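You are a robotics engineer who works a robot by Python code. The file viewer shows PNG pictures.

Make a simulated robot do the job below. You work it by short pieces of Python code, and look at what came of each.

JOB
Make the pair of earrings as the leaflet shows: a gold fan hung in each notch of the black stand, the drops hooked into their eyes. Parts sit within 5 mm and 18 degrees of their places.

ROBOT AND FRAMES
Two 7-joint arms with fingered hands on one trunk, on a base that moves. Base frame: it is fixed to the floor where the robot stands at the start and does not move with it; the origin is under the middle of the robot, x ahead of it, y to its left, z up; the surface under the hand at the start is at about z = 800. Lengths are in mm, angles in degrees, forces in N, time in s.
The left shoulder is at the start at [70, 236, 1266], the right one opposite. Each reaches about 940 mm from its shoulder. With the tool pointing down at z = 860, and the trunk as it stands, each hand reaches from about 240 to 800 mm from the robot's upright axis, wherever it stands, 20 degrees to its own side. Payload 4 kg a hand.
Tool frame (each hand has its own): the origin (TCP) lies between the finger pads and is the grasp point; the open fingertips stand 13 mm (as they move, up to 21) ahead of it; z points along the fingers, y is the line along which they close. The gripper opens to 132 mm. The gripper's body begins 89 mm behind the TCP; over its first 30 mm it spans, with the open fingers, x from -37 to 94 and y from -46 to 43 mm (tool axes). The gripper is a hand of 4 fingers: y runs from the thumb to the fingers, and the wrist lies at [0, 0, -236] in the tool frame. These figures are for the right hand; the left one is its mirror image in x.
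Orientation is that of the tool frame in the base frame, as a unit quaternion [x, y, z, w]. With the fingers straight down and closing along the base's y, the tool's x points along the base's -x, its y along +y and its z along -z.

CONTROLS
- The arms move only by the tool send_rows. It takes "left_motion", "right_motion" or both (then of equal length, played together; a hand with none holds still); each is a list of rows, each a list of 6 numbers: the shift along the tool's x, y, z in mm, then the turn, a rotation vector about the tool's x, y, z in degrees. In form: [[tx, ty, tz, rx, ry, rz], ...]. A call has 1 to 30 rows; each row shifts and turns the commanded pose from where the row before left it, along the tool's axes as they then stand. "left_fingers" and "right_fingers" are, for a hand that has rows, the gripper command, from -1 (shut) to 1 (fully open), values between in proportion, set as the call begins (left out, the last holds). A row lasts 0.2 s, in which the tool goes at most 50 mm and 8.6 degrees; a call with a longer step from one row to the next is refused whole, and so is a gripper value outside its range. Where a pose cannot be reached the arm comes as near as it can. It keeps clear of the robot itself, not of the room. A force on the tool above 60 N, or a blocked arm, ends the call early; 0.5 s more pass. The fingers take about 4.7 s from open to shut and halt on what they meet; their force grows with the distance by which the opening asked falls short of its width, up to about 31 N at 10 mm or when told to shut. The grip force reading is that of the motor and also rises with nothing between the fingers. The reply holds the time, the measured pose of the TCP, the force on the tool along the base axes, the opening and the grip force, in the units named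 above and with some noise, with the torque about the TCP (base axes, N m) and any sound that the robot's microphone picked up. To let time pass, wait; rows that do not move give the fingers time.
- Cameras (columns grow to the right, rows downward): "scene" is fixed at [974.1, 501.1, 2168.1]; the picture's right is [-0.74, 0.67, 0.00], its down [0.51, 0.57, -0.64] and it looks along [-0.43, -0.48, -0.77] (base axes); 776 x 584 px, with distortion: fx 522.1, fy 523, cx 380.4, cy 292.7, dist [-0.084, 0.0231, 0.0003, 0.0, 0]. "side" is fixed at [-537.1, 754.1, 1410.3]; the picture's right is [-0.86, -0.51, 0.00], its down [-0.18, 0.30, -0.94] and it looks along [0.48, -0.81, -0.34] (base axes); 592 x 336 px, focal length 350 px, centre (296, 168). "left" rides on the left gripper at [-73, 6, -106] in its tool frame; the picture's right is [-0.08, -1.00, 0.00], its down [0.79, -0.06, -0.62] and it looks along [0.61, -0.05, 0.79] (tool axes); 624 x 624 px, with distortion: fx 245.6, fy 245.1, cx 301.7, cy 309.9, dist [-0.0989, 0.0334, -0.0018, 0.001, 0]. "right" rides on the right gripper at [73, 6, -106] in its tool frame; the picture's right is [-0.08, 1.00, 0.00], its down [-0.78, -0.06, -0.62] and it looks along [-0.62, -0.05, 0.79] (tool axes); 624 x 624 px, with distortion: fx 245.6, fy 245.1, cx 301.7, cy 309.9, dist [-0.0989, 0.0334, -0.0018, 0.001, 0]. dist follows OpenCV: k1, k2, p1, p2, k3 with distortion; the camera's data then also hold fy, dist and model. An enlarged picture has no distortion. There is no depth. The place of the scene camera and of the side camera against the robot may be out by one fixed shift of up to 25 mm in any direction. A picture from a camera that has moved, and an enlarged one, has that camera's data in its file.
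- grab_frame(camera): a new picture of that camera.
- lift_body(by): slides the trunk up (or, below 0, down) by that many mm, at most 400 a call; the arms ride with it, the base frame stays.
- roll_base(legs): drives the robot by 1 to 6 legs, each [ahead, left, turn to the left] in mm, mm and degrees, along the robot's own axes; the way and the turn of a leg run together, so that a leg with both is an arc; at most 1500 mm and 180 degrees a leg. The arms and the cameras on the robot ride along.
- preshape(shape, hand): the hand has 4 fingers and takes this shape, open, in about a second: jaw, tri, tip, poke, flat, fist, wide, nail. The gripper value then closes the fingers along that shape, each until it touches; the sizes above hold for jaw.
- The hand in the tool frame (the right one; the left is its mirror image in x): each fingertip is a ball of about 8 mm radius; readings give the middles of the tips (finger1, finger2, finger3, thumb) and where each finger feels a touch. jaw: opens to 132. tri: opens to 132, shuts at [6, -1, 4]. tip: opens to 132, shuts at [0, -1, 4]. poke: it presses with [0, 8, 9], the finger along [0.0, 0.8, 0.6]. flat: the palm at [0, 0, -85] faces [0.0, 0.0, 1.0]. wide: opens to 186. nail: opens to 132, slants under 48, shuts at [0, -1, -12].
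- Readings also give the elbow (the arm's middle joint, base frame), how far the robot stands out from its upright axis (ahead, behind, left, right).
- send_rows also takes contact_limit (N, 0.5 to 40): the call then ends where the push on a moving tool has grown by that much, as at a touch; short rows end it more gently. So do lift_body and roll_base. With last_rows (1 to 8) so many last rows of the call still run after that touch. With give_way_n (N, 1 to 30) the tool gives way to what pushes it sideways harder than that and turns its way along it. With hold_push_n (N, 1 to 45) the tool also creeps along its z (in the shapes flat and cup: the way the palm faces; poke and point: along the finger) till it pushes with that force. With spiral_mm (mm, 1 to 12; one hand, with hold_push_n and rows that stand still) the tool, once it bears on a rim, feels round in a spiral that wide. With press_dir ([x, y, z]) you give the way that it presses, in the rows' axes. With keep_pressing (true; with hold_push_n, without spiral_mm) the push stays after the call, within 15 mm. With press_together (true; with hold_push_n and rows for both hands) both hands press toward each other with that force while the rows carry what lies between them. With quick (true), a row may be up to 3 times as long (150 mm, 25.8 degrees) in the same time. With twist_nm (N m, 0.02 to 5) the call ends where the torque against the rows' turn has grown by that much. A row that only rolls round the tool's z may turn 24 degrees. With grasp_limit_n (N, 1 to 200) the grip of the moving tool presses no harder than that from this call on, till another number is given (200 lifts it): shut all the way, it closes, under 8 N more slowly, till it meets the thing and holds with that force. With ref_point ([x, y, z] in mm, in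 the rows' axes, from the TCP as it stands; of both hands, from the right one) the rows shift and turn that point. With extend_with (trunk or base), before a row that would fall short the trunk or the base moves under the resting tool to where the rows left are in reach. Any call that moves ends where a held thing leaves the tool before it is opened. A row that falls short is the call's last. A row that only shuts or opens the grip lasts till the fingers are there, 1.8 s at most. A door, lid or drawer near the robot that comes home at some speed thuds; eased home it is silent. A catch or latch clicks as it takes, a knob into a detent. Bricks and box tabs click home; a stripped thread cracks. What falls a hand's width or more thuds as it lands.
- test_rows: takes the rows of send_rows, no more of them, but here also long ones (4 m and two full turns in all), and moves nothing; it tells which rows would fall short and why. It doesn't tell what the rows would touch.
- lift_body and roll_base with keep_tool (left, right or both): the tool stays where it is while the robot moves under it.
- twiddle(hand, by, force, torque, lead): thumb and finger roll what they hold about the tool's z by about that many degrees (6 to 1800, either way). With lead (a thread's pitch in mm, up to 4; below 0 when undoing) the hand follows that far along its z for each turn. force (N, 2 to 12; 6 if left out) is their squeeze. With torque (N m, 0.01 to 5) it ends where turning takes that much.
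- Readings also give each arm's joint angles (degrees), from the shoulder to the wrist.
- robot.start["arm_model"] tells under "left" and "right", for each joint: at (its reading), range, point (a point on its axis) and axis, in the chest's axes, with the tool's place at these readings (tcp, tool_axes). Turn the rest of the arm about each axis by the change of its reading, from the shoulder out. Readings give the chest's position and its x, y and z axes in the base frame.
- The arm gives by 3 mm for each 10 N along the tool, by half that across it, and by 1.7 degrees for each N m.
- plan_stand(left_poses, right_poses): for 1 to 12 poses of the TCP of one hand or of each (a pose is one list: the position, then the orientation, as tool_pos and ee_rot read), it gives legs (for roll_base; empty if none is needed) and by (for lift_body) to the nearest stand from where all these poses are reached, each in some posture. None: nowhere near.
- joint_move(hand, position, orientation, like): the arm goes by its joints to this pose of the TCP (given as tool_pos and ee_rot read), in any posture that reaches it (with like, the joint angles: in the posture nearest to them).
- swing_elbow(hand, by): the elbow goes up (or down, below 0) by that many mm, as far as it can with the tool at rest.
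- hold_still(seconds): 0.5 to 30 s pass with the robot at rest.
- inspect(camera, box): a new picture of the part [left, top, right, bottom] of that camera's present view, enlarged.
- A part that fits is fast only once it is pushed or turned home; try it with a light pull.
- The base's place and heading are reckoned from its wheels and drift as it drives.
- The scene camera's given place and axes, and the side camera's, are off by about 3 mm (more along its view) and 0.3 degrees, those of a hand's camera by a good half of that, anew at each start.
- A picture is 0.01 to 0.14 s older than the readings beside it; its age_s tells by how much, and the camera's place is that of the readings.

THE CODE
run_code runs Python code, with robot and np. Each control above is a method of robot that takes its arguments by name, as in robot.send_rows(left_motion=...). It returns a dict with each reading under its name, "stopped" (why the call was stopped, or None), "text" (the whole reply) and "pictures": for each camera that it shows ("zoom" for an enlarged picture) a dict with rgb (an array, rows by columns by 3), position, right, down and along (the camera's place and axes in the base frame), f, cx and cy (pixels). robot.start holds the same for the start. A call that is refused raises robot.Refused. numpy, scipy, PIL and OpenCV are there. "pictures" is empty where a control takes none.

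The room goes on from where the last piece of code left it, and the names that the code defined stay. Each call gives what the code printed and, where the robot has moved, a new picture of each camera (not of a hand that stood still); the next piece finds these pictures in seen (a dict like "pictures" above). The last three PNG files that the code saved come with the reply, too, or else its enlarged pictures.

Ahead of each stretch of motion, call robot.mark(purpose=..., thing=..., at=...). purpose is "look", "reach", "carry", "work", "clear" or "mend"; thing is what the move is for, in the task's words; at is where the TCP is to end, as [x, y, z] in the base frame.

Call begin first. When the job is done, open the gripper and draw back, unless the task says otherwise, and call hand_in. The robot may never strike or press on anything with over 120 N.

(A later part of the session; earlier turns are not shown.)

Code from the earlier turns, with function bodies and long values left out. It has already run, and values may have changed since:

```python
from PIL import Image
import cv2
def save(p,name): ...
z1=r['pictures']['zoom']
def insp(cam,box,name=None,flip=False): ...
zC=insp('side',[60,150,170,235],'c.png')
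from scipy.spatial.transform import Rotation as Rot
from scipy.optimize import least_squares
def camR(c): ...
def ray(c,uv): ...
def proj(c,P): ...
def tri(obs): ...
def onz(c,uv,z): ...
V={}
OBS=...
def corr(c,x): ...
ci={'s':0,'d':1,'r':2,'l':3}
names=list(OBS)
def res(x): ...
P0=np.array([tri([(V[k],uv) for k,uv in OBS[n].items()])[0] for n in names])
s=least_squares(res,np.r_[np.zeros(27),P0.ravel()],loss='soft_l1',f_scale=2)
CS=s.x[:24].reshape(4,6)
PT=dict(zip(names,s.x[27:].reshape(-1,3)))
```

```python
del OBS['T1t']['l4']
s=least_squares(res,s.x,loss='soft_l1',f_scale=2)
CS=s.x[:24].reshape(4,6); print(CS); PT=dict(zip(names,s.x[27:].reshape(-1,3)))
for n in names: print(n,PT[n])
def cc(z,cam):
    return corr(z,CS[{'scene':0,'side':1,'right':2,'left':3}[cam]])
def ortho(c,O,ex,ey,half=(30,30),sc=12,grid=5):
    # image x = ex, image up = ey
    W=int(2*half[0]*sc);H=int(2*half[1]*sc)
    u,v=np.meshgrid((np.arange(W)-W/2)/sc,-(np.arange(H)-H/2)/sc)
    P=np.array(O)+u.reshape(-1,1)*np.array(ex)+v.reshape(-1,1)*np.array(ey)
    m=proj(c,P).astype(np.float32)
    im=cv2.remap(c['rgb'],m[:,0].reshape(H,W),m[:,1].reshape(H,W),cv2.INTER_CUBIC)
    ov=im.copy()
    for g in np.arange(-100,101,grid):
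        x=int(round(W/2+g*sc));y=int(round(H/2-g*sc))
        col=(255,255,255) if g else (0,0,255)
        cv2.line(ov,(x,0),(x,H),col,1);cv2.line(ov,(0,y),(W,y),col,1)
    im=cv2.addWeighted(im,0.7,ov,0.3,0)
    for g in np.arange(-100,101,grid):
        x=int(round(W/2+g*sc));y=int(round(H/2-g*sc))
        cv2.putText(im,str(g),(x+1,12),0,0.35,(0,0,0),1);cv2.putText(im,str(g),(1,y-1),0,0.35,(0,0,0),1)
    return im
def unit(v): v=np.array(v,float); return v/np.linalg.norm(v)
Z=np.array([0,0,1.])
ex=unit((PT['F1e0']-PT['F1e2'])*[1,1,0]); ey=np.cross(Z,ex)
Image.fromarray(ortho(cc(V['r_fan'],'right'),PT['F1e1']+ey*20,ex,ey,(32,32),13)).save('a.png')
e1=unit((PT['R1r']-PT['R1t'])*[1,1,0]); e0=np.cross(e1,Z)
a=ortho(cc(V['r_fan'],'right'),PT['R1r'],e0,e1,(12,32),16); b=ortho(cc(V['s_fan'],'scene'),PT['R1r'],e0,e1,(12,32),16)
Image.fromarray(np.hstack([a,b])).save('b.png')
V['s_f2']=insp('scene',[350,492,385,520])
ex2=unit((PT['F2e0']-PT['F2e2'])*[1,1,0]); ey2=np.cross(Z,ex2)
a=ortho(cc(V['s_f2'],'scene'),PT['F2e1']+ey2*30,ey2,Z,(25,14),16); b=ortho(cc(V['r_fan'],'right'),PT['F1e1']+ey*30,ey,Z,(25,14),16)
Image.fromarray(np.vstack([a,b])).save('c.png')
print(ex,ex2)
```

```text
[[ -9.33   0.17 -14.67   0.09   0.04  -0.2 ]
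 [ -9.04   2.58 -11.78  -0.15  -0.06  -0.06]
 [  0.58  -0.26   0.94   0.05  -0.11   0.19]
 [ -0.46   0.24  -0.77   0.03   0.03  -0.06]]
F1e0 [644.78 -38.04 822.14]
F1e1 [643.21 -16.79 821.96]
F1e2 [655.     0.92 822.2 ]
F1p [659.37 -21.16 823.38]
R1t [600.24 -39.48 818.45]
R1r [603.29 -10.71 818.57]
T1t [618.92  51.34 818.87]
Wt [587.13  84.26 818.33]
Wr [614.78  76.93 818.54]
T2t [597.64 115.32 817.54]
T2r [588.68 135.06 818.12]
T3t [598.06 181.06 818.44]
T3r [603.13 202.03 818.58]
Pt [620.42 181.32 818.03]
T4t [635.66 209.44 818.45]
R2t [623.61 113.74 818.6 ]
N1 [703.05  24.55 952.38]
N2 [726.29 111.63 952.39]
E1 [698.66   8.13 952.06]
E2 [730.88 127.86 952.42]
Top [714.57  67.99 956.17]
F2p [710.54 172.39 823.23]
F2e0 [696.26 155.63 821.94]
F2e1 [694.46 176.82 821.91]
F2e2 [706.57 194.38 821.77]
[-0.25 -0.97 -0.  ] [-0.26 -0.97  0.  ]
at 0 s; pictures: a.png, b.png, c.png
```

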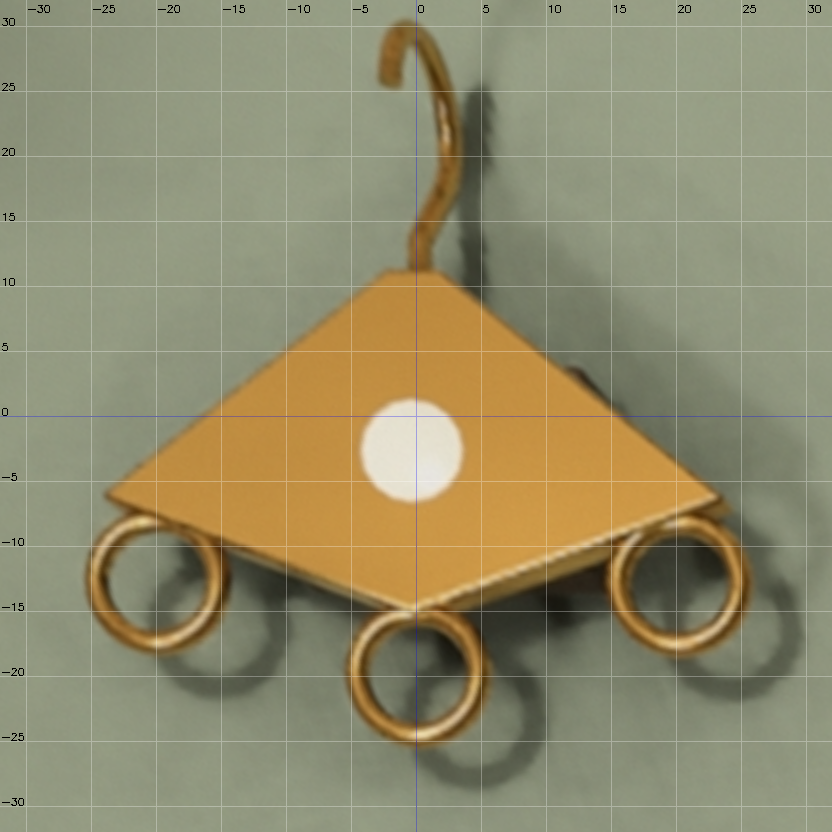

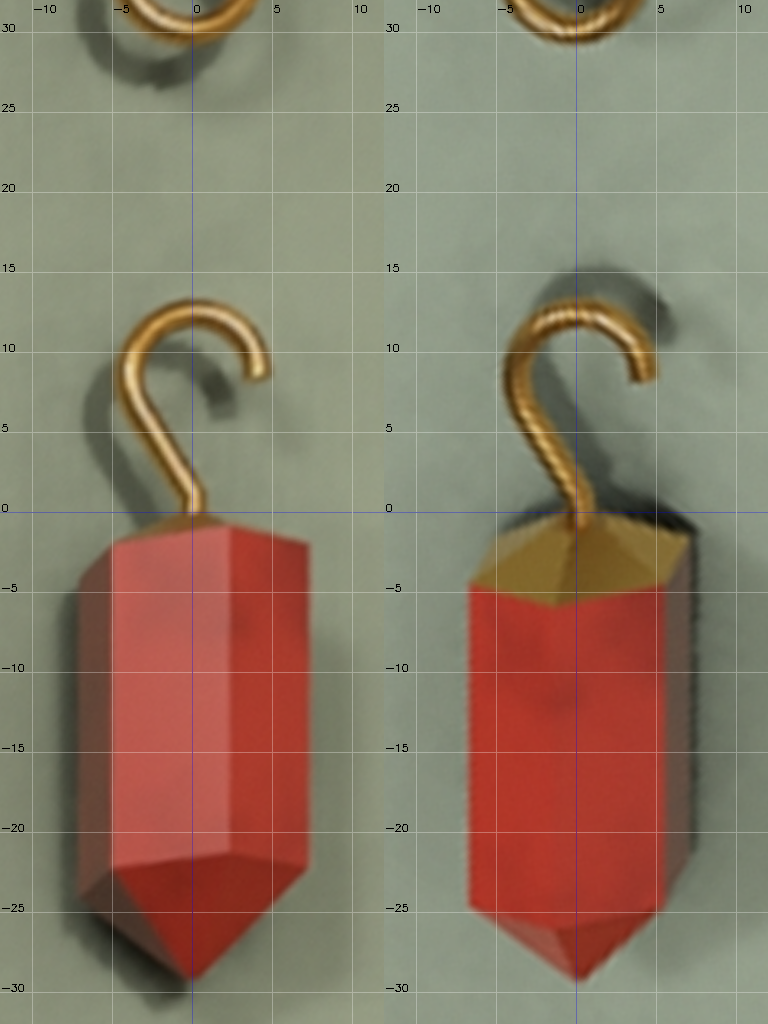

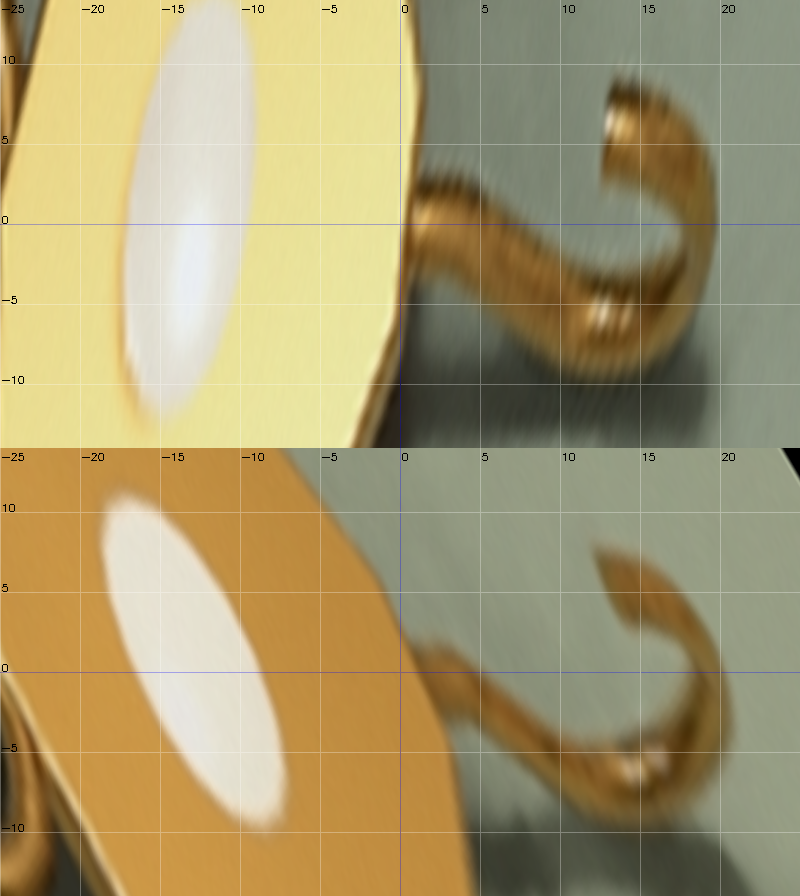

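```python
def zoom_at(cam,P,half_mm,name=None,base=None):
    c=base if base is not None else CUR[cam]
    c=cc(c,cam) if cam in('scene','side') else c
    uv=proj(c,P)[0]
    o=np.array(c['position']); d=unit(np.array(P)-o); a=unit(np.cross(d,c['down'])); b=np.cross(d,a)
    q=proj(c,np.array([P+half_mm*a,P-half_mm*a,P+half_mm*b,P-half_mm*b]))
    h=np.abs(q-uv).max(); H,W=c['rgb'].shape[:2]
    hw=max(h*W/H,8*W/H); hh=max(h,8)
    box=[max(0,uv[0]-hw),max(0,uv[1]-hh),min(W,uv[0]+hw),min(H,uv[1]+hh)]
    z=insp(cam,[round(b) for b in box],name)
    return z
CUR=dict(robot.start['pictures'])
zd=818.4
S=cc(V['s2'],'scene')
PT['T1r']=onz(cc(V['r_fan'],'right'),(507,185),zd); PT['R2r']=onz(S,(211,279),zd); PT['T4r']=onz(S,(386,495),zd)
rows=[]
for n,alt,cam in(('T1','r_fan','right'),('T2','l3','left'),('T3','l3','left'),('T4',None,'side'),('R2',None,'side')):
    e1=unit((PT[n+'r']-PT[n+'t'])*[1,1,0]); e0=np.cross(e1,Z)
    print(n,PT[n+'r'],PT[n+'t'],np.degrees(np.arctan2(e1[1],e1[0])),np.linalg.norm(PT[n+'r']-PT[n+'t']))
    zs=cc(zoom_at('scene',PT[n+'r']-5*e1,30),'scene')
    z2=cc(V[alt],cam) if alt else cc(zoom_at('side',PT[n+'r']-5*e1,30),'side')
    rows.append(np.vstack([ortho(zs,PT[n+'r']-5*e1,e0,e1,(11,25),11),ortho(z2,PT[n+'r']-5*e1,e0,e1,(11,25),11)]))
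Image.fromarray(np.hstack(rows)).save('a.png')
insp('scene',[295,255,385,355],'b.png'); insp('side',[0,95,110,195],'c.png')
```

```text
T1 [610.03  31.91 818.4 ] [618.92  51.34 818.87] -114.56745599509902 21.36963676340857
T2 [588.68 135.06 818.12] [597.64 115.32 817.54] 114.40902286161766 21.693276756439584
T3 [603.13 202.03 818.58] [598.06 181.06 818.44] 76.38925389105682 21.577760499364434
T4 [657.03 208.01 818.4 ] [635.66 209.44 818.45] -3.819379679385436 21.424400246789784
R2 [652.43 115.71 818.4 ] [623.61 113.74 818.6 ] 3.909161248757887 28.87879767652432
at 0 s; pictures: a.png, b.png, c.png
```

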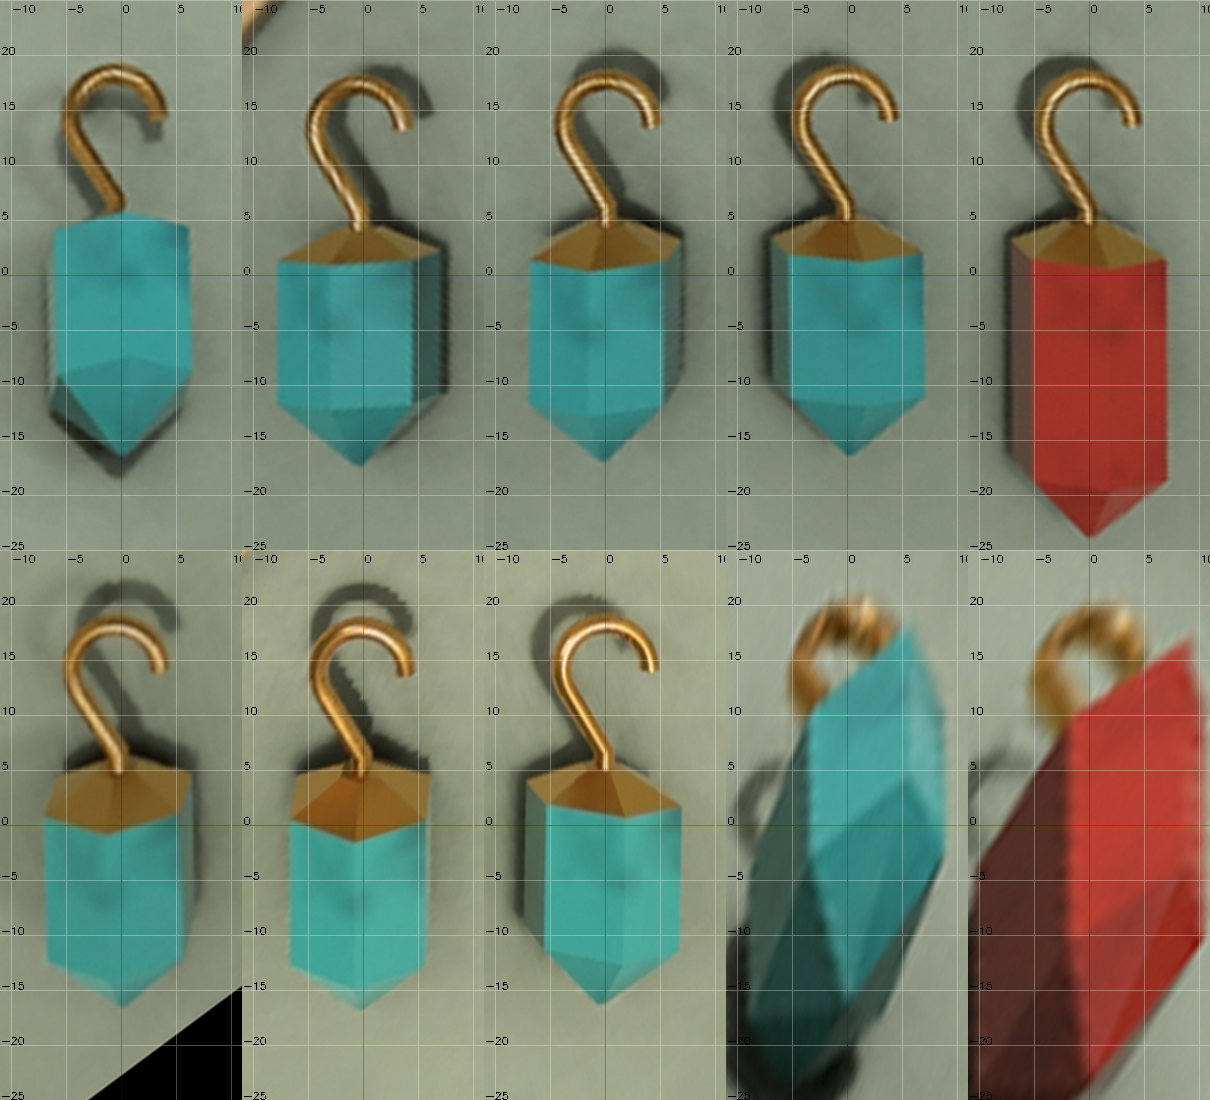

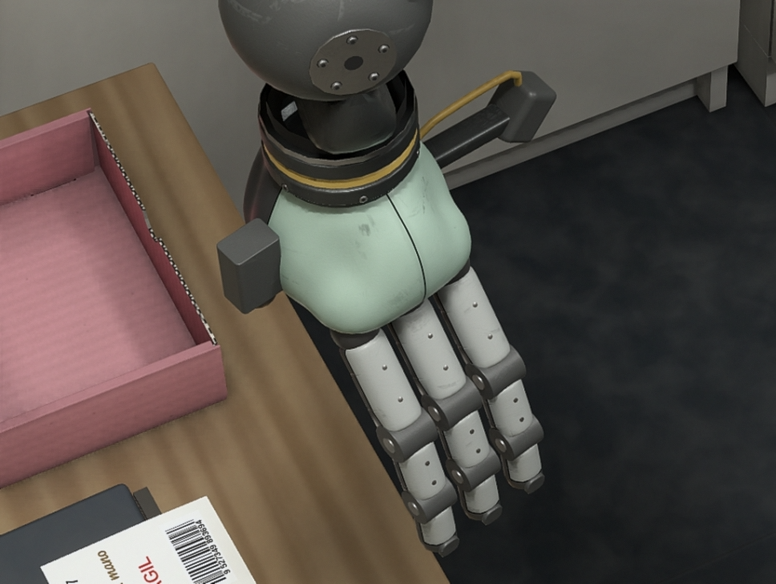

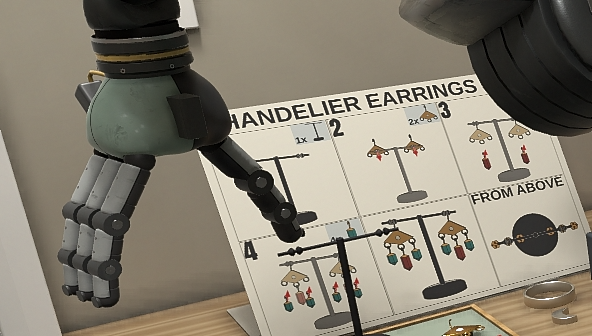

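```python
Z1=cc(z1,'scene');Z2=cc(z2:=insp('scene',[290,400,430,550]),'scene');ZC=cc(zC,'side')
V['d5']=insp('side',[10,110,270,260],'a.png')
V['r5']=insp('right',[150,140,460,460],'b.png')
V['s5']=insp('scene',[130,250,470,584],'c.png')
```

```text
at 0 s; pictures: a.png, b.png, c.png
```

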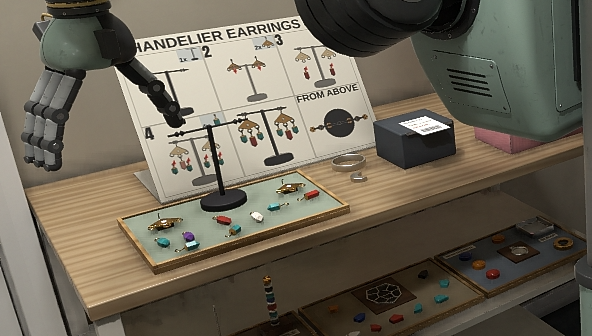

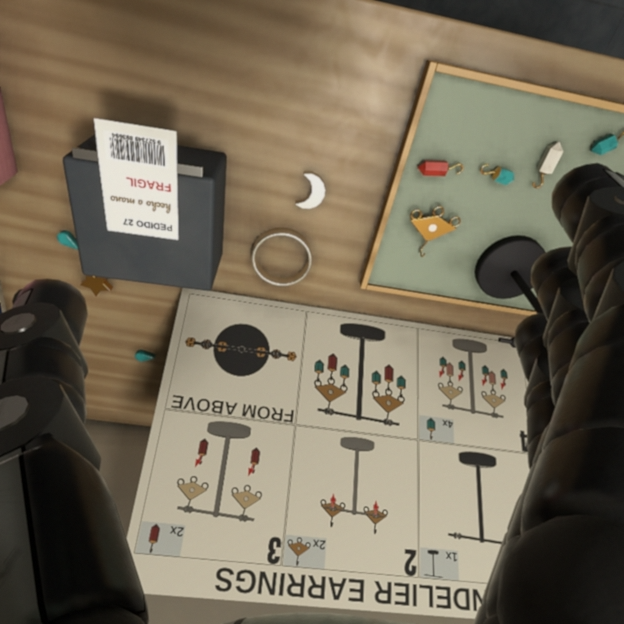

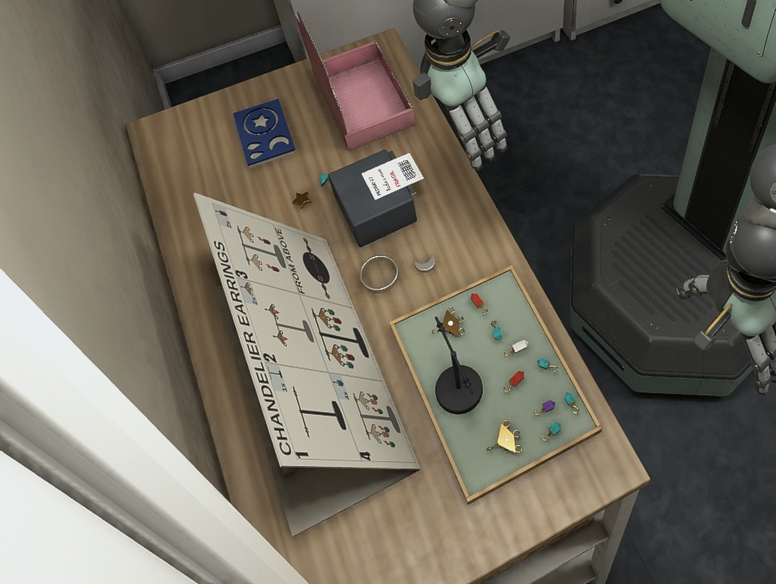

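```python
D5=cc(V['d5'],'side');R5=cc(V['r5'],'right');S5=cc(V['s5'],'scene')
B=unit((PT['N2']-PT['N1'])*[1,1,0]); N=np.cross(B,Z); O=(PT['N1']+PT['N2'])/2*[1,1,0]
print(B,N,O)
def sf(P): P=np.array(P)-O; return np.array([P@N,P@B,P[...,2]]).T
def wf(n,b,z): return O+n*N+b*B+z*Z
for nm,ob in {
'leaf BL':[(S5,(419,469)),(D5,(162,203))],
'leaf TL':[(S5,(280,466)),(D5,(104,37))],
'leaf TR':[(S5,(194,193)),(R5,(120,594))],
'leaf BR':[(S5,(327,238)),(R5,(183,288))],
'tray far right':[(S5,(390,323)),(R5,(361,289)),(D5,(297,169))],
'tray near right':[(S5,(513,266)),(R5,(431,62)),(D5,(349,206))],
'tray near left':[(S5,(602,429)),(D5,(154,267))],
'tray far left':[(S5,(468,499)),(D5,(117,219))],
'table near left':[(S5,(650,478)),(D5,(86,307))],
'box near left top':[(S5,(414,196)),(D5,(403,139))],
'box far left top':[(S5,(354,226)),(D5,(374,122)),(R5,(210,289))],
'ring':[(S5,(379,272)),(D5,(348,160)),(R5,(281,258))],
'moon':[(S5,(427,267)),(R5,(320,190))],
'stand base top':[(S5,(458,387)),(D5,(222,196)),(R5,(514,273))],
}.items():
    P,e=tri(ob); print(nm,P,sf(P),e)
for n in PT: print(n,sf(PT[n]))
print('robot',sf([3.6,-0.6,0]),sf([70,236,1266]),sf([70,-236,1266]))
# stand detail in its own plane
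a=ortho(cc(zoom_at('side',PT['N2'],25),'side'),PT['N2'],-B,Z,(25,12),16)
b=ortho(cc(zoom_at('scene',PT['N2'],25),'scene'),PT['N2'],-B,N,(25,12),16)
Image.fromarray(np.vstack([a,b])).save('a.png')
a=ortho(cc(zoom_at('side',wf(0,0,885),90),'side'),wf(0,0,885),-B,Z,(70,85),6,10)
Image.fromarray(a).save('b.png')
insp('right',[332,330,358,360],'c.png',True)
```

```text
[0.26 0.97 0.  ] [ 0.97 -0.26  0.  ] [714.67  68.09   0.  ]
leaf BL [829.02 113.98 803.57] [ 98.65  73.82 803.57] [0.6, 0.6]
leaf TL [ 973.47   79.67 1077.18] [ 247.07   77.92 1077.18] [2.25, 2.25]
leaf TR [ 865.72 -325.38 1070.29] [ 247.39 -341.22 1070.29] [0.29, 0.29]
leaf BR [ 717.23 -288.85  811.74] [  94.49 -344.22  811.74] [0.75, 0.75]
tray far right [730.18 -89.89 816.45] [  55.72 -148.64  816.45] [1.26, 1.42, 0.5]
tray near right [516.73 -33.42 813.95] [-165.08 -149.11  813.95] [0.81, 0.81, 0.21]
tray near left [594.48 254.5  813.76] [-164.19  149.13  813.76] [0.7, 0.7]
tray far left [804.08 197.46 815.36] [ 53.03 148.05 815.36] [1.2, 1.2]
table near left [589.27 349.65 801.1 ] [-193.75  239.71  801.1 ] [1.43, 1.43]
box near left top [ 574.08 -219.62  868.11] [ -61.66 -314.23  868.11] [3.26, 3.26]
box far left top [ 682.49 -240.92  873.92] [  48.58 -306.86  873.92] [0.7, 0.78, 0.12]
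ring [ 688.75 -175.05  813.33] [  37.65 -241.61  813.33] [0.29, 1.34, 1.51]
moon [ 621.   -131.35  804.58] [ -39.08 -216.84  804.58] [1.47, 1.47]
stand base top [715.99  68.24 826.69] [  1.24   0.49 826.69] [0.81, 0.64, 0.31]
F1e0 [ -40.16 -120.56  822.14]
F1e1 [ -47.16 -100.44  821.96]
F1e2 [-40.33 -80.28 822.2 ]
F1p [ -30.42 -100.49  823.38]
R1t [ -82.83 -133.44  818.45]
R1r [ -87.3  -104.84  818.57]
T1t [-88.2  -40.87 818.87]
Wt [-127.4   -17.26  818.33]
Wr [-98.79 -17.21 818.54]
T2t [-125.25   15.46  817.54]
T2r [-139.     32.23  818.12]
T3t [-141.8    79.09  818.44]
T3r [-142.3   100.66  818.58]
Pt [-120.25   85.1   818.03]
T4t [-112.78  116.2   818.45]
R2t [-99.75  20.63 818.6 ]
N1 [ -0.   -45.06 952.38]
N2 [ -0.    45.06 952.39]
E1 [ -0.01 -62.07 952.06]
E2 [  0.26  61.93 952.42]
Top [ -0.07  -0.12 956.17]
F2p [-30.88  99.71 823.23]
F2e0 [-40.36  79.84 821.94]
F2e1 [-47.56  99.84 821.91]
F2e2 [-40.39 119.94 821.77]
T1r [-91.77 -61.93 818.4 ]
R2r [-72.42  29.96 818.4 ]
T4r [-91.76 120.33 818.4 ]
robot [-669.32 -249.69    0.  ] [-666.17   -3.97 1266.  ] [-544.48 -460.01 1266.  ]
at 0 s; pictures: a.png, b.png, c.png
```

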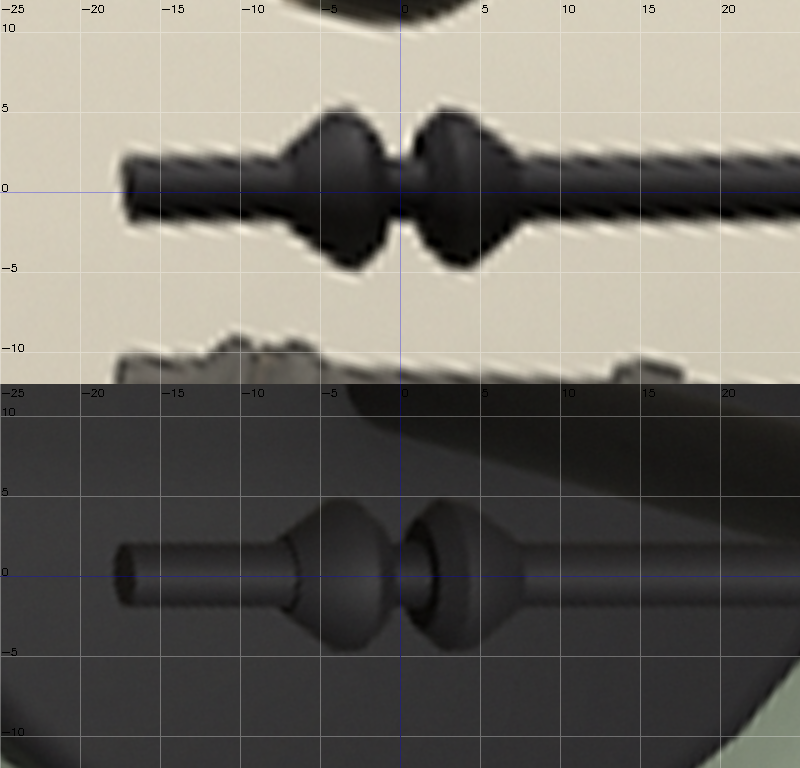

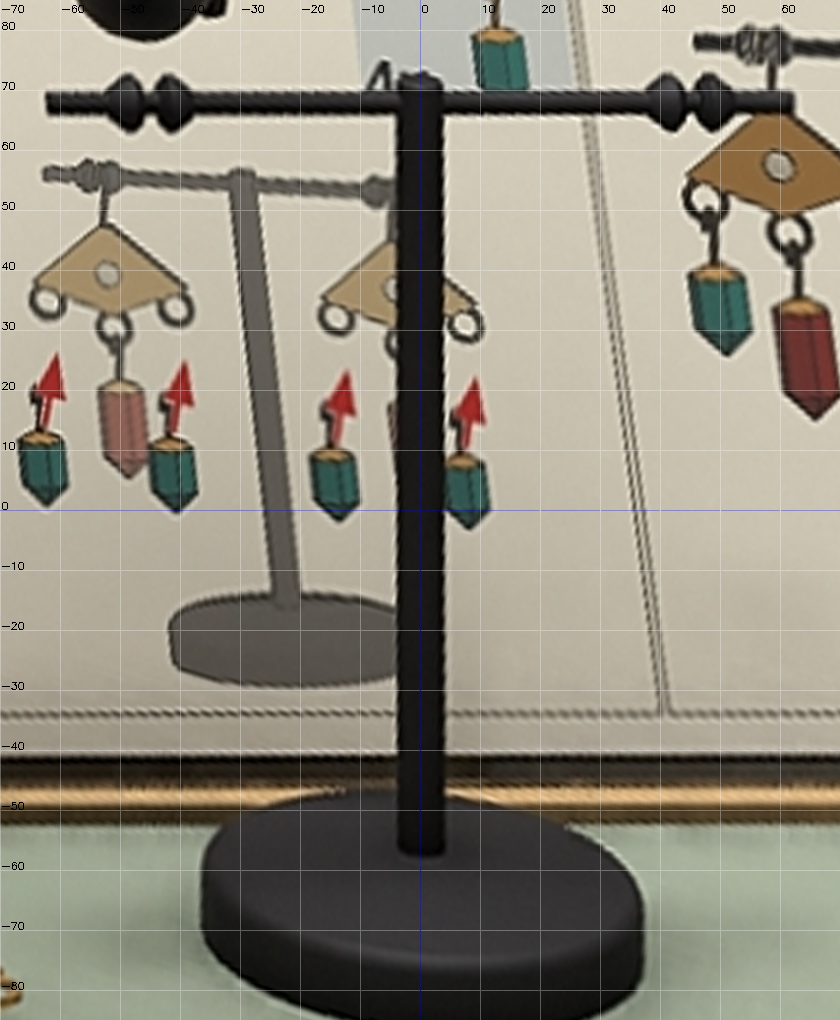

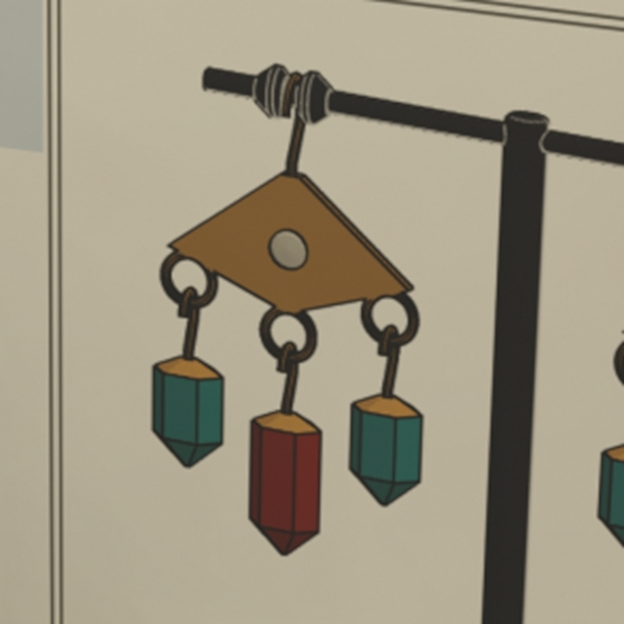

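```python
ST=dict(robot.start)
def pose(h,r=None):
    r=r or ST
    return np.array(r[h+'_tool_pos'],float),Rot.from_quat(r[h+'_ee_rot']).as_matrix()
def handview(h,cam,zc=-110,half=(110,150),sc=3.6):
    p,R=pose(h); C=p+R@[0,0,zc]
    z=cc(zoom_at(cam,C,170),cam)
    d=R.T@unit(C-z['position']); ex_=unit(np.cross(d,[0,0,-1]))
    print(h,cam,'view dir (tool)',d,'image x (tool)',ex_)
    return ortho(z,C,R@ex_,R@[0,0,-1],half,sc,20)
Image.fromarray(handview('left','side')).save('a.png')
Image.fromarray(handview('right','scene')).save('b.png')
Image.fromarray(handview('left','scene')).save('c.png')
```

```text
left side view dir (tool) [-0.9  -0.39  0.2 ] image x (tool) [ 0.39 -0.92  0.  ]
right scene view dir (tool) [ 0.36 -0.53  0.77] image x (tool) [0.83 0.56 0.  ]
left scene view dir (tool) [ 0.46 -0.16  0.88] image x (tool) [0.33 0.94 0.  ]
at 0 s; pictures: a.png, b.png, c.png
```

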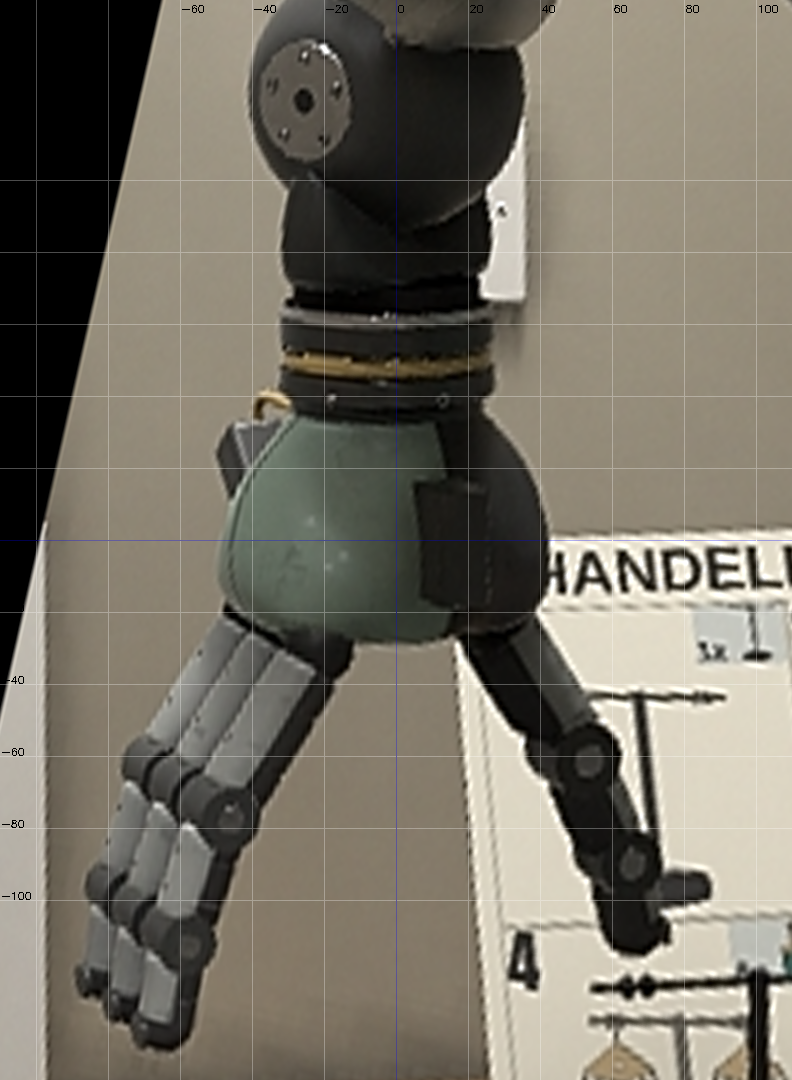

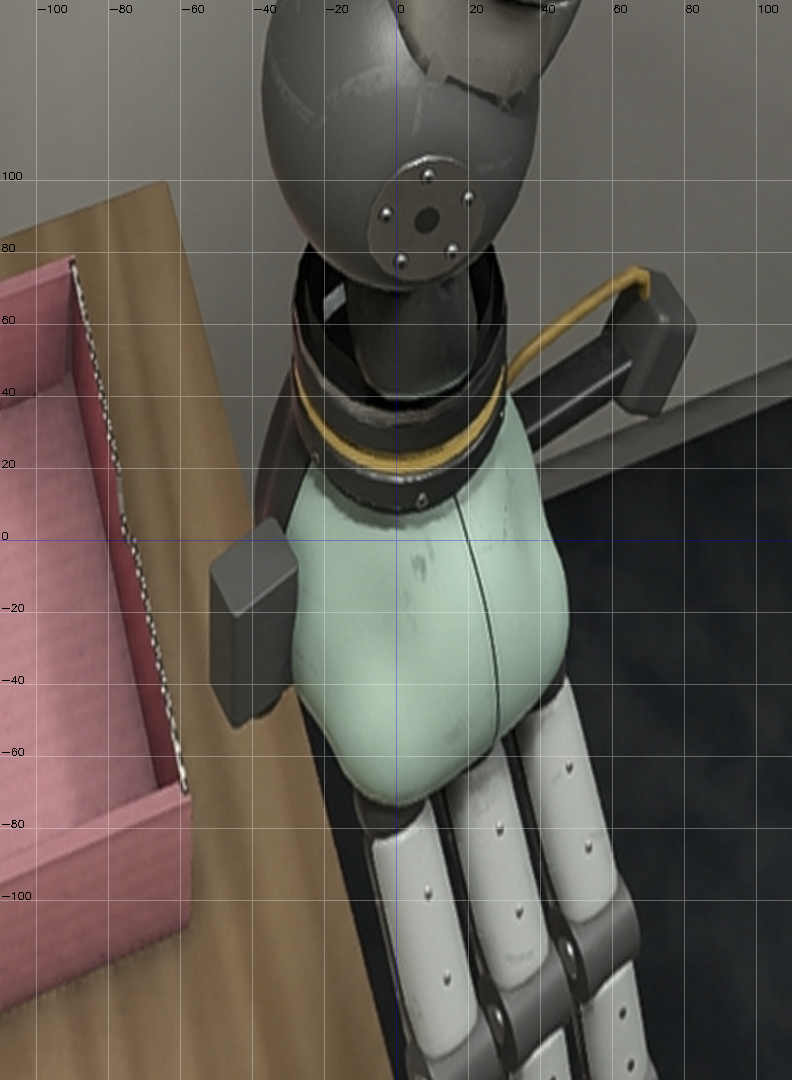

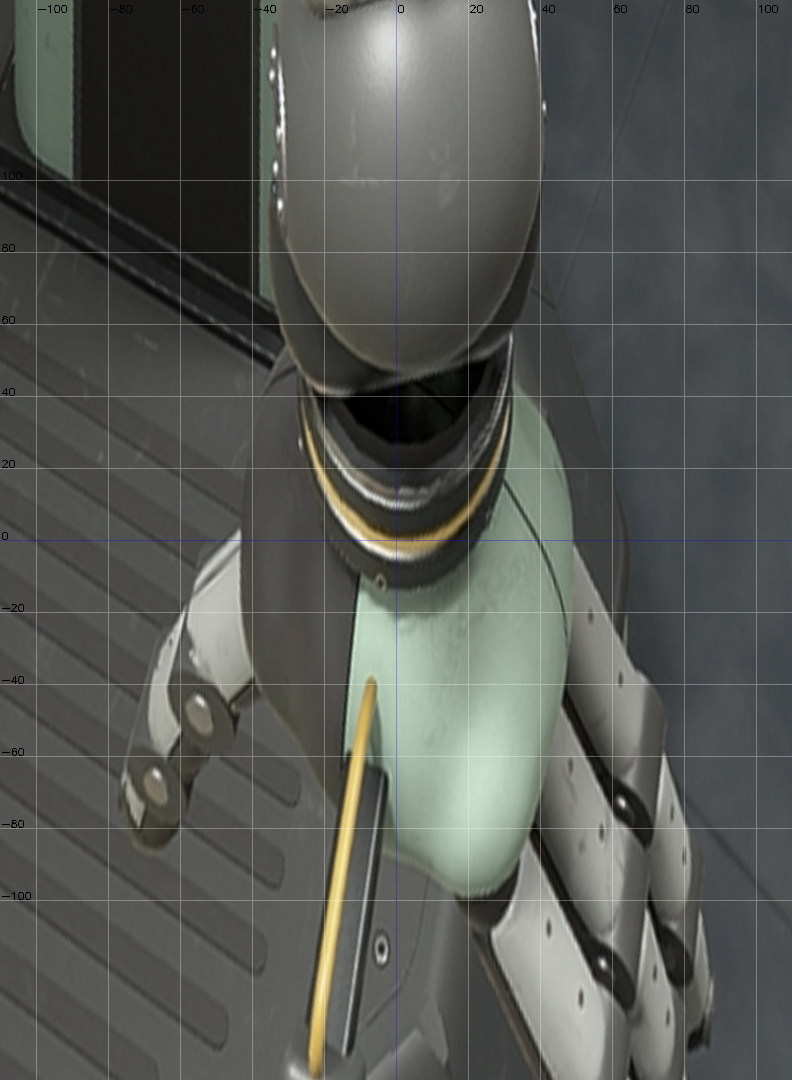

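```python
AM=robot.start['arm_model']
def rotm(ax,deg):
    ax=np.array(ax,float);ax=ax/np.linalg.norm(ax);t=np.radians(deg);K=np.array([[0,-ax[2],ax[1]],[ax[2],0,-ax[0]],[-ax[1],ax[0],0]])
    return np.eye(3)+np.sin(t)*K+(1-np.cos(t))*K@K
ARM={h:{k:np.array(v,float) for k,v in AM[h].items()} for h in AM}
def fk(h,q):
    m=ARM[h];R=np.eye(3);t=np.zeros(3);pts=[];axs=[]
    for i in range(7):
        a=m['axis'][i];p=m['point'][i]
        pts.append(R@p+t);axs.append(R@a)
        Ri=rotm(a,q[i]-m['at'][i]); t=R@(p-Ri@p)+t; R=R@Ri
    return R@m['tcp']+t,R@m['tool_axes'].T,np.array(pts),np.array(axs)
def ik(h,p,R,q0,iters=60,cen=0.15):
    m=ARM[h];lo,hi=m['range'].T;mid=(lo+hi)/2;hr=(hi-lo)/2;q=np.array(q0,float)
    for it in range(iters):
        P,Rr,pts,axs=fk(h,q)
        e=np.r_[(p-P)/300,Rot.from_matrix(R@Rr.T).as_rotvec()]
        J=np.vstack([np.cross(axs,P-pts).T/300,axs.T])
        Ji=J.T@np.linalg.inv(J@J.T+1e-4*np.eye(6))
        g=-((q-mid)/hr)**7*cen*(it<iters-4)
        dq=np.degrees(Ji@e+(np.eye(7)-Ji@J)@g)
        s=np.abs(dq).max()
        if s>20:dq*=20/s
        q=np.clip(q+dq,lo,hi)
    P,Rr,pts,axs=fk(h,q)
    err=np.linalg.norm(p-P)+300*np.linalg.norm(Rot.from_matrix(R@Rr.T).as_rotvec())
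    return q,err,np.minimum(q-lo,hi-q).min(),pts[3]
def frame(y,z): y=unit(y);z=unit(z);return np.column_stack([np.cross(y,z),y,z])
DR={}
for n in('R1','R2','T1','T2','T3','T4'):
    e1=unit((PT[n+'r']-PT[n+'t'])*[1,1,0]); DR[n]=(np.r_[PT[n+'r'][:2],818.4],np.column_stack([np.cross(e1,Z),e1,Z]))
def dropgrip(al,sg): # tool in drop frame
    return frame([sg,0,0],[0,-np.sin(np.radians(al)),-np.cos(np.radians(al))])
def hangR(side): return np.column_stack([-side*N,Z,side*B])
def fangrip(side,lean):
    y=unit([-side*34.3,29.6,0]); d=np.array([-side*y[1],-abs(y[0]),0])
    return frame(y,-(np.cos(np.radians(lean))*Z+np.sin(np.radians(lean))*d))
RFL=np.column_stack([-B,N,Z]); RFH=np.column_stack([-B,Z,-N])
def poses(h,al=30):
    side=1 if h=='left' else -1
    out={'fpick':(wf(-37,side*104,822),RFL@fangrip(side,22)),'fhang':(wf(0,side*49,917),rotm(B,8)@RFH@fangrip(side,22))}
    for sg in(1,-1):
        out['hang%+d'%sg]=(wf(0,side*45,880),hangR(side)@dropgrip(al,sg))
        for n in DR: out[n+'%+d'%sg]=(DR[n][0]-10*DR[n][1][:,1],DR[n][1]@dropgrip(al,sg))
    return out
import time
def evalstand(cp,hd,al=30,hands=('left','right')):
    Rc=rotm(Z,hd)
    for h in hands:
        for k,(p,R) in poses(h,al).items():
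            best=[]
            for d7 in(0,120,-120):
                q0=np.array(ARM[h]['at']);q0[6]=d7;q0[4]*=0.5
                q,e,mg,el=ik(h,Rc.T@(p-cp),Rc.T@R,q0,40)
                if e<2: best.append((mg,q,el))
            if best:
                mg,q,el=max(best,key=lambda t:t[0]); print(h,k,'margin %.0f'%mg,q.round(0),sf(Rc@el+cp).round(0))
            else: print(h,k,'--')
t=time.time()
evalstand(wf(-540,-30,1266),-15); print(time.time()-t)
```

```text
left fpick --
left fhang --
left hang+1 --
left R1+1 --
left R2+1 --
left T1+1 --
left T2+1 --
left T3+1 --
left T4+1 --
left hang-1 --
left R1-1 --
left R2-1 --
left T1-1 --
left T2-1 --
left T3-1 --
left T4-1 --
right fpick margin 22 [  90.   32. -120.  110.  -42.  -22. -150.] [-165. -427. 1252.]
right fhang margin 21 [ 15.  25. -79.  99.  63.  -4.  69.] [-381. -383.  951.]
right hang+1 margin 37 [ 63.  42. -87.  88. -33.  26. 135.] [-226. -476. 1141.]
right R1+1 --
right R2+1 --
right T1+1 margin 34 [  71.   39. -100.  110.  -44.  -12.  -21.] [-203. -463. 1170.]
right T2+1 --
right T3+1 --
right T4+1 --
right hang-1 margin 54 [ 65.  42. -91.  88. -30.  27. -43.] [-222. -477. 1150.]
right R1-1 margin 6 [  95.  -12. -132.   87.  -78.    6.   -3.] [-138. -173. 1274.]
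right R2-1 --
right T1-1 margin 17 [ 60.  40. -85. 109. -53. -16. 155.] [-225. -465. 1126.]
right T2-1 --
right T3-1 --
right T4-1 --
1.0847985744476318
at 0 s; pictures: none, as the robot has not moved
```

```python
rng=np.random.default_rng(0)
def ikall(h,p,R,n=14):
    lo,hi=ARM[h]['range'].T; out=[]
    for i in range(n):
        q0=np.array([70,35,-90,95,0,0,0.])+rng.uniform(-1,1,7)*[40,20,30,20,60,60,160]
        if i%3==2: q0=rng.uniform(lo,hi)
        q,e,mg,el=ik(h,p,R,q0,50,0.05)
        if e<2: out.append((mg,q,el))
    return sorted(out,key=lambda t:-t[0])
def evalstand(cp,hd,al=30,hands=('left','right')):
    Rc=rotm(Z,hd)
    for h in hands:
        for k,(p,R) in poses(h,al).items():
            best=ikall(h,Rc.T@(p-cp),Rc.T@R)
            s=h+' '+k
            for sgn in(1,-1):
                b=[t for t in best if t[1][5]*sgn>0]
                s+=' | '+(('m%.0f '%b[0][0]+str(b[0][1].round(0).astype(int))+str(sf(Rc@b[0][2]+cp).round(0).astype(int))) if b else '--')
            print(s)
evalstand(wf(-540,-30,1266),-15)
```

```text
left fpick | -- | m15 [  95   40 -128  113  -36  -19 -157][-191  408 1271]
left fhang | m38 [ -7  24 -45 106  36   7  62][-492  324  939] | m25 [ 11  33 -72 103  59  -1  72][-406  369  967]
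left hang+1 | m51 [ 65  48 -90  87 -33  33 -47][-244  443 1159] | --
left R1+1 | -- | m18 [ 50  22 -71  98 -64 -26 154][-209  305 1063]
left R2+1 | m21 [  88   11 -122   72  -63   38   81][-129  246 1242] | --
left T1+1 | -- | --
left T2+1 | -- | m9 [  91   35 -133  127  -22  -36 -163][-176  386 1253]
left T3+1 | -- | m27 [ 51  57 -76 117 -56  -9 139][-301  478 1138]
left T4+1 | m19 [  92   20 -128   81  -63   36   70][-139  300 1262] | --
left hang-1 | m40 [ 56  47 -74  86 -44  29 126][-255  437 1128] | --
left R1-1 | -- | m40 [  73   22 -102  101  -44  -14  -12][-157  309 1165]
left R2-1 | m22 [  90   11 -125   73  -60   39  -98][-128  244 1248] | --
left T1-1 | -- | --
left T2-1 | -- | m20 [ 28  42 -55 124 -64 -46  -6][-327  417 1033]
left T3-1 | -- | m27 [ 52  57 -77 117 -56  -8 -41][-300  478 1139]
left T4-1 | m17 [  90   21 -124   80  -67   34 -112][-140  305 1251] | --
right fpick | -- | m23 [  92   31 -123  111  -40  -21 -149][-162 -421 1262]
right fhang | m40 [  0  19 -56 101  44   5  60][-459 -353  929] | m25 [ 11  24 -73  99  59  -1  67][-400 -379  945]
right hang+1 | m42 [ 56  41 -76  86 -42  24 130][-236 -471 1116] | --
right R1+1 | -- | --
right R2+1 | -- | --
right T1+1 | -- | m35 [ 65  40 -91 109 -49 -14 -23][-215 -466 1145]
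right T2+1 | -- | --
right T3+1 | -- | --
right T4+1 | -- | --
right hang-1 | m47 [ 60  42 -82  87 -37  25 -47][-230 -475 1130] | --
right R1-1 | m8 [  96  -13 -133   87  -76    8   -2][-140 -168 1281] | --
right R2-1 | -- | --
right T1-1 | -- | m20 [ 54  39 -76 108 -58 -18 152][-237 -462 1102]
right T2-1 | -- | --
right T3-1 | -- | --
right T4-1 | -- | --
at 0 s; pictures: none, as the robot has not moved
```

```python
def dpose(n,al,sg,d=10): return (DR[n][0]-d*DR[n][1][:,1],DR[n][1]@dropgrip(al,sg))
need={'left':{'fp':poses('left')['fpick'],'fh':poses('left')['fhang'],'h':poses('left')['hang+1'],'R1':dpose('R1',28,1),'T3':dpose('T3',28,1),'T4':dpose('T4',25,1)},
'right':{'fp':poses('right')['fpick'],'fh':poses('right')['fhang'],'h':poses('right',12)['hang+1'],'R2':dpose('R2',10,1),'T1':dpose('T1',25,1),'T2':dpose('T2',12,1),'R1':dpose('R1',12,1),'T4':dpose('T4',12,1)}}
t=time.time()
for n_,b_,z_,hd in [(-540,-30,1266,-15),(-540,60,1266,-15),(-540,-30,1400,-15),(-540,60,1400,-15),(-540,0,1450,-15),(-540,-100,1400,0),(-540,120,1400,-30),(-600,0,1400,-15),(-540,0,1150,-15)]:
    cp=wf(n_,b_,z_);Rc=rotm(Z,hd);s=str((n_,b_,z_,hd))
    for h in need:
        s+='\n   '+h
        for k,(p,R) in need[h].items():
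            b=ikall(h,Rc.T@(p-cp),Rc.T@R,10)
            s+=' %s:%s'%(k,('%.0f(%.0f,%.0f,%.0f)'%(b[0][0],*b[0][1][4:])) if b else '--')
    print(s)
print(time.time()-t)
```

```text
(-540, -30, 1266, -15)
   left fp:10(-46,-22,-162) fh:35(17,11,53) h:49(-35,32,-49) R1:15(-65,-26,157) T3:26(-47,-7,145) T4:17(-67,26,71)
   right fp:21(-43,-22,-151) fh:28(56,0,66) h:47(-31,42,125) R2:13(-71,14,-120) T1:35(-46,-12,-14) T2:8(-76,-7,154) R1:4(-78,-7,168) T4:1(-75,19,-116)
(-540, 60, 1266, -15)
   left fp:21(-51,-26,-151) fh:33(51,3,61) h:55(-29,25,-41) R1:15(-65,-29,157) T3:19(-54,-15,153) T4:20(-64,29,80)
   right fp:12(-34,-18,-160) fh:38(44,5,69) h:47(-37,51,119) R2:21(-63,14,-117) T1:32(-52,-9,-26) T2:10(-74,-12,153) R1:8(-76,-11,161) T4:15(-63,20,-106)
(-540, -30, 1400, -15)
   left fp:29(-55,-48,141) fh:38(39,27,72) h:44(-40,36,-68) R1:35(-49,-27,132) T3:44(-40,-9,126) T4:23(-61,24,62)
   right fp:34(-50,-63,122) fh:31(40,27,68) h:45(-17,58,122) R2:10(-70,2,-138) T1:45(-39,-15,-34) T2:16(-65,-95,69) R1:17(-19,-98,41) T4:--
(-540, 60, 1400, -15)
   left fp:30(-51,-55,142) fh:29(49,24,74) h:51(-28,31,-56) R1:24(-50,-37,120) T3:41(-43,-17,131) T4:20(-64,23,65)
   right fp:25(-59,-49,135) fh:41(43,25,77) h:42(-12,68,125) R2:18(-56,10,-126) T1:39(-45,-14,-47) T2:20(9,-95,3) R1:16(54,-99,-22) T4:11(-68,6,-126)
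(-540, 0, 1450, -15)
   left fp:41(-43,-48,129) fh:29(49,33,82) h:48(-20,43,-56) R1:33(-40,-21,130) T3:47(-37,-10,123) T4:22(-59,26,59)
   right fp:36(-40,-56,109) fh:30(51,32,84) h:18(-4,74,129) R2:12(-57,-80,157) T1:47(-34,-12,-42) T2:24(6,-87,10) R1:25(23,-90,6) T4:1(-29,-81,143)
(-540, -100, 1400, 0)
   left fp:30(-54,-34,142) fh:41(43,24,86) h:36(-28,59,-60) R1:32(-47,-12,133) T3:40(-40,4,123) T4:15(-69,36,42)
   right fp:25(-26,-71,97) fh:25(42,30,63) h:43(-5,46,129) R2:19(-65,6,-122) T1:47(-36,-23,-27) T2:18(4,-97,22) R1:10(61,-105,-6) T4:3(-36,-89,158)
(-540, 120, 1400, -30)
   left fp:30(-31,-69,111) fh:27(56,24,72) h:64(-19,22,-51) R1:34(-44,-34,138) T3:30(-32,-22,142) T4:27(-57,19,79)
   right fp:27(-53,-29,145) fh:41(33,28,80) h:-- R2:11(2,-98,88) T1:33(-36,3,-43) T2:23(-46,-92,34) R1:22(-62,-93,59) T4:3(-3,-97,107)
(-600, 0, 1400, -15)
   left fp:17(-29,-72,77) fh:32(52,19,85) h:44(-22,49,-52) R1:27(-55,-34,112) T3:37(-33,-1,135) T4:14(-62,41,56)
   right fp:31(-53,-57,122) fh:31(36,27,72) h:-- R2:7(-66,-68,165) T1:42(-42,-7,-40) T2:20(-36,-92,38) R1:20(54,-95,-24) T4:--
(-540, 0, 1150, -15)
   left fp:23(-57,-13,-145) fh:22(58,-15,57) h:45(-38,29,-35) R1:13(-17,3,-157) T3:11(-70,-3,161) T4:15(-69,36,80)
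   right fp:24(-60,-14,-146) fh:21(63,-16,59) h:40(-44,37,131) R2:21(-63,29,-109) T1:24(-58,-3,-5) T2:11(-72,8,161) R1:0(-76,7,172) T4:9(-70,31,-103)
17.2006356716156
at 0 s; pictures: none, as the robot has not moved
```

```python
S0=cc(robot.start['pictures']['scene'],'scene')
for nm,uv,z in [('pink lid',(657,368),0),('pink lid2',(712,428),0),('white table leg',(626,366),0),('base front a',(405,432),20),('base front b',(428,480),20),('base left',(495,482),20),('table leg',(436,545),760)]:
    P=onz(S0,uv,z);print(nm,P,sf(P))
tgt=wf(-550,40,0);print(tgt)
# arc leg: displacement = V(theta) @ [ahead,left]
th=np.radians(-15.0);Vm=np.array([[np.sin(th),-(1-np.cos(th))],[1-np.cos(th),np.sin(th)]])/th
leg=np.linalg.solve(Vm,tgt[:2]-[3.6,-0.6]);print(leg)
import inspect as _i
print([m for m in dir(robot) if not m.startswith('_')])
```

```text
pink lid [-929.99  438.56    0.  ] [-1684.57   -66.07     0.  ]
pink lid2 [-828.56  780.82    0.  ] [-1674.81   290.76     0.  ]
white table leg [-824.88  325.35    0.  ] [-1553.83  -148.35     0.  ]
base front a [ 217.93 -156.45   20.  ] [-422.06 -345.01   20.  ]
base front b [295.73  61.87  20.  ] [-403.17 -114.02   20.  ]
base left [ 97.72 256.11  20.  ] [-644.57   22.6    20.  ]
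table leg [631.81 345.64 760.  ] [-151.62  246.8   760.  ]
[193.57 248.53   0.  ]
[156.28 272.58]
['Refused', 'start']
at 0 s; pictures: none, as the robot has not moved
```

```python
def upd(r):
    ST.update({k:v for k,v in r.items() if k!='pictures'})
    if r.get('stopped'): print('STOPPED',r['stopped'])
    return r
robot.mark(purpose='reach',thing='gold fan',at=[float(v) for v in wf(-95,363,1185)])
r=upd(robot.lift_body(by=115))
r=upd(robot.roll_base(legs=[[156,273,-15]]))
r=upd(robot.preshape(shape='tip',hand='left'))
r=upd(robot.preshape(shape='tip',hand='right'))
print(r['text'])
```

```text
time: 6.4
left_tool_pos: [715.2, 442.1, 1181.9]
left_ee_rot: [0.131, 0.991, -0.001, -0.002]
left_ft_force: [0.3, 0.6, -0.2]
left_torque: [-0.03, -0.03, 0.04]
left_grip_width: 131.8
left_gripper_force: 0.1
left_shape: tip
left_fingertips: [[-22.9, 103.6, -11.6], [0.3, 73.9, 4.8], [22.7, 104.1, -11.2], [0.1, -76.8, 4.1]]
left_joint angles: [-25.0, 140.4, 21.0, 120.2, -53.3, 30.6, -118.5]
left_elbow: [509.9, 626.7, 1615.6]
right_tool_pos: [666.6, -21.2, 1242.7]
right_ee_rot: [0.132, 0.991, -0.001, -0.001]
right_ft_force: [-1.0, -0.5, -0.5]
right_torque: [-0.03, -0.02, -0.03]
right_grip_width: 132.1
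right_gripper_force: 0.0
right_shape: tip
right_fingertips: [[22.9, 99.4, -10.3], [-0.4, 73.9, 5.3], [-22.0, 100.2, -10.6], [0.6, -75.6, 3.6]]
right_joint angles: [125.3, 25.9, -109.6, 96.6, -83.6, 30.7, 67.0]
right_elbow: [424.3, -189.1, 1558.7]
trunk travel left (down, up): [-859.0, 81.0]
robot x, y, heading: [190.1, 250.0, -15.1]
stands out: [584.0, 288.0, 532.0, 435.0]
chest position: [193.3, 246.8, 1379.6]
chest axes: [[0.9657, -0.2597, -0.0034], [0.2597, 0.9657, -0.0006], [0.0034, -0.0003, 1.0]]
at 6 s; pictures: scene, right, left, side
```

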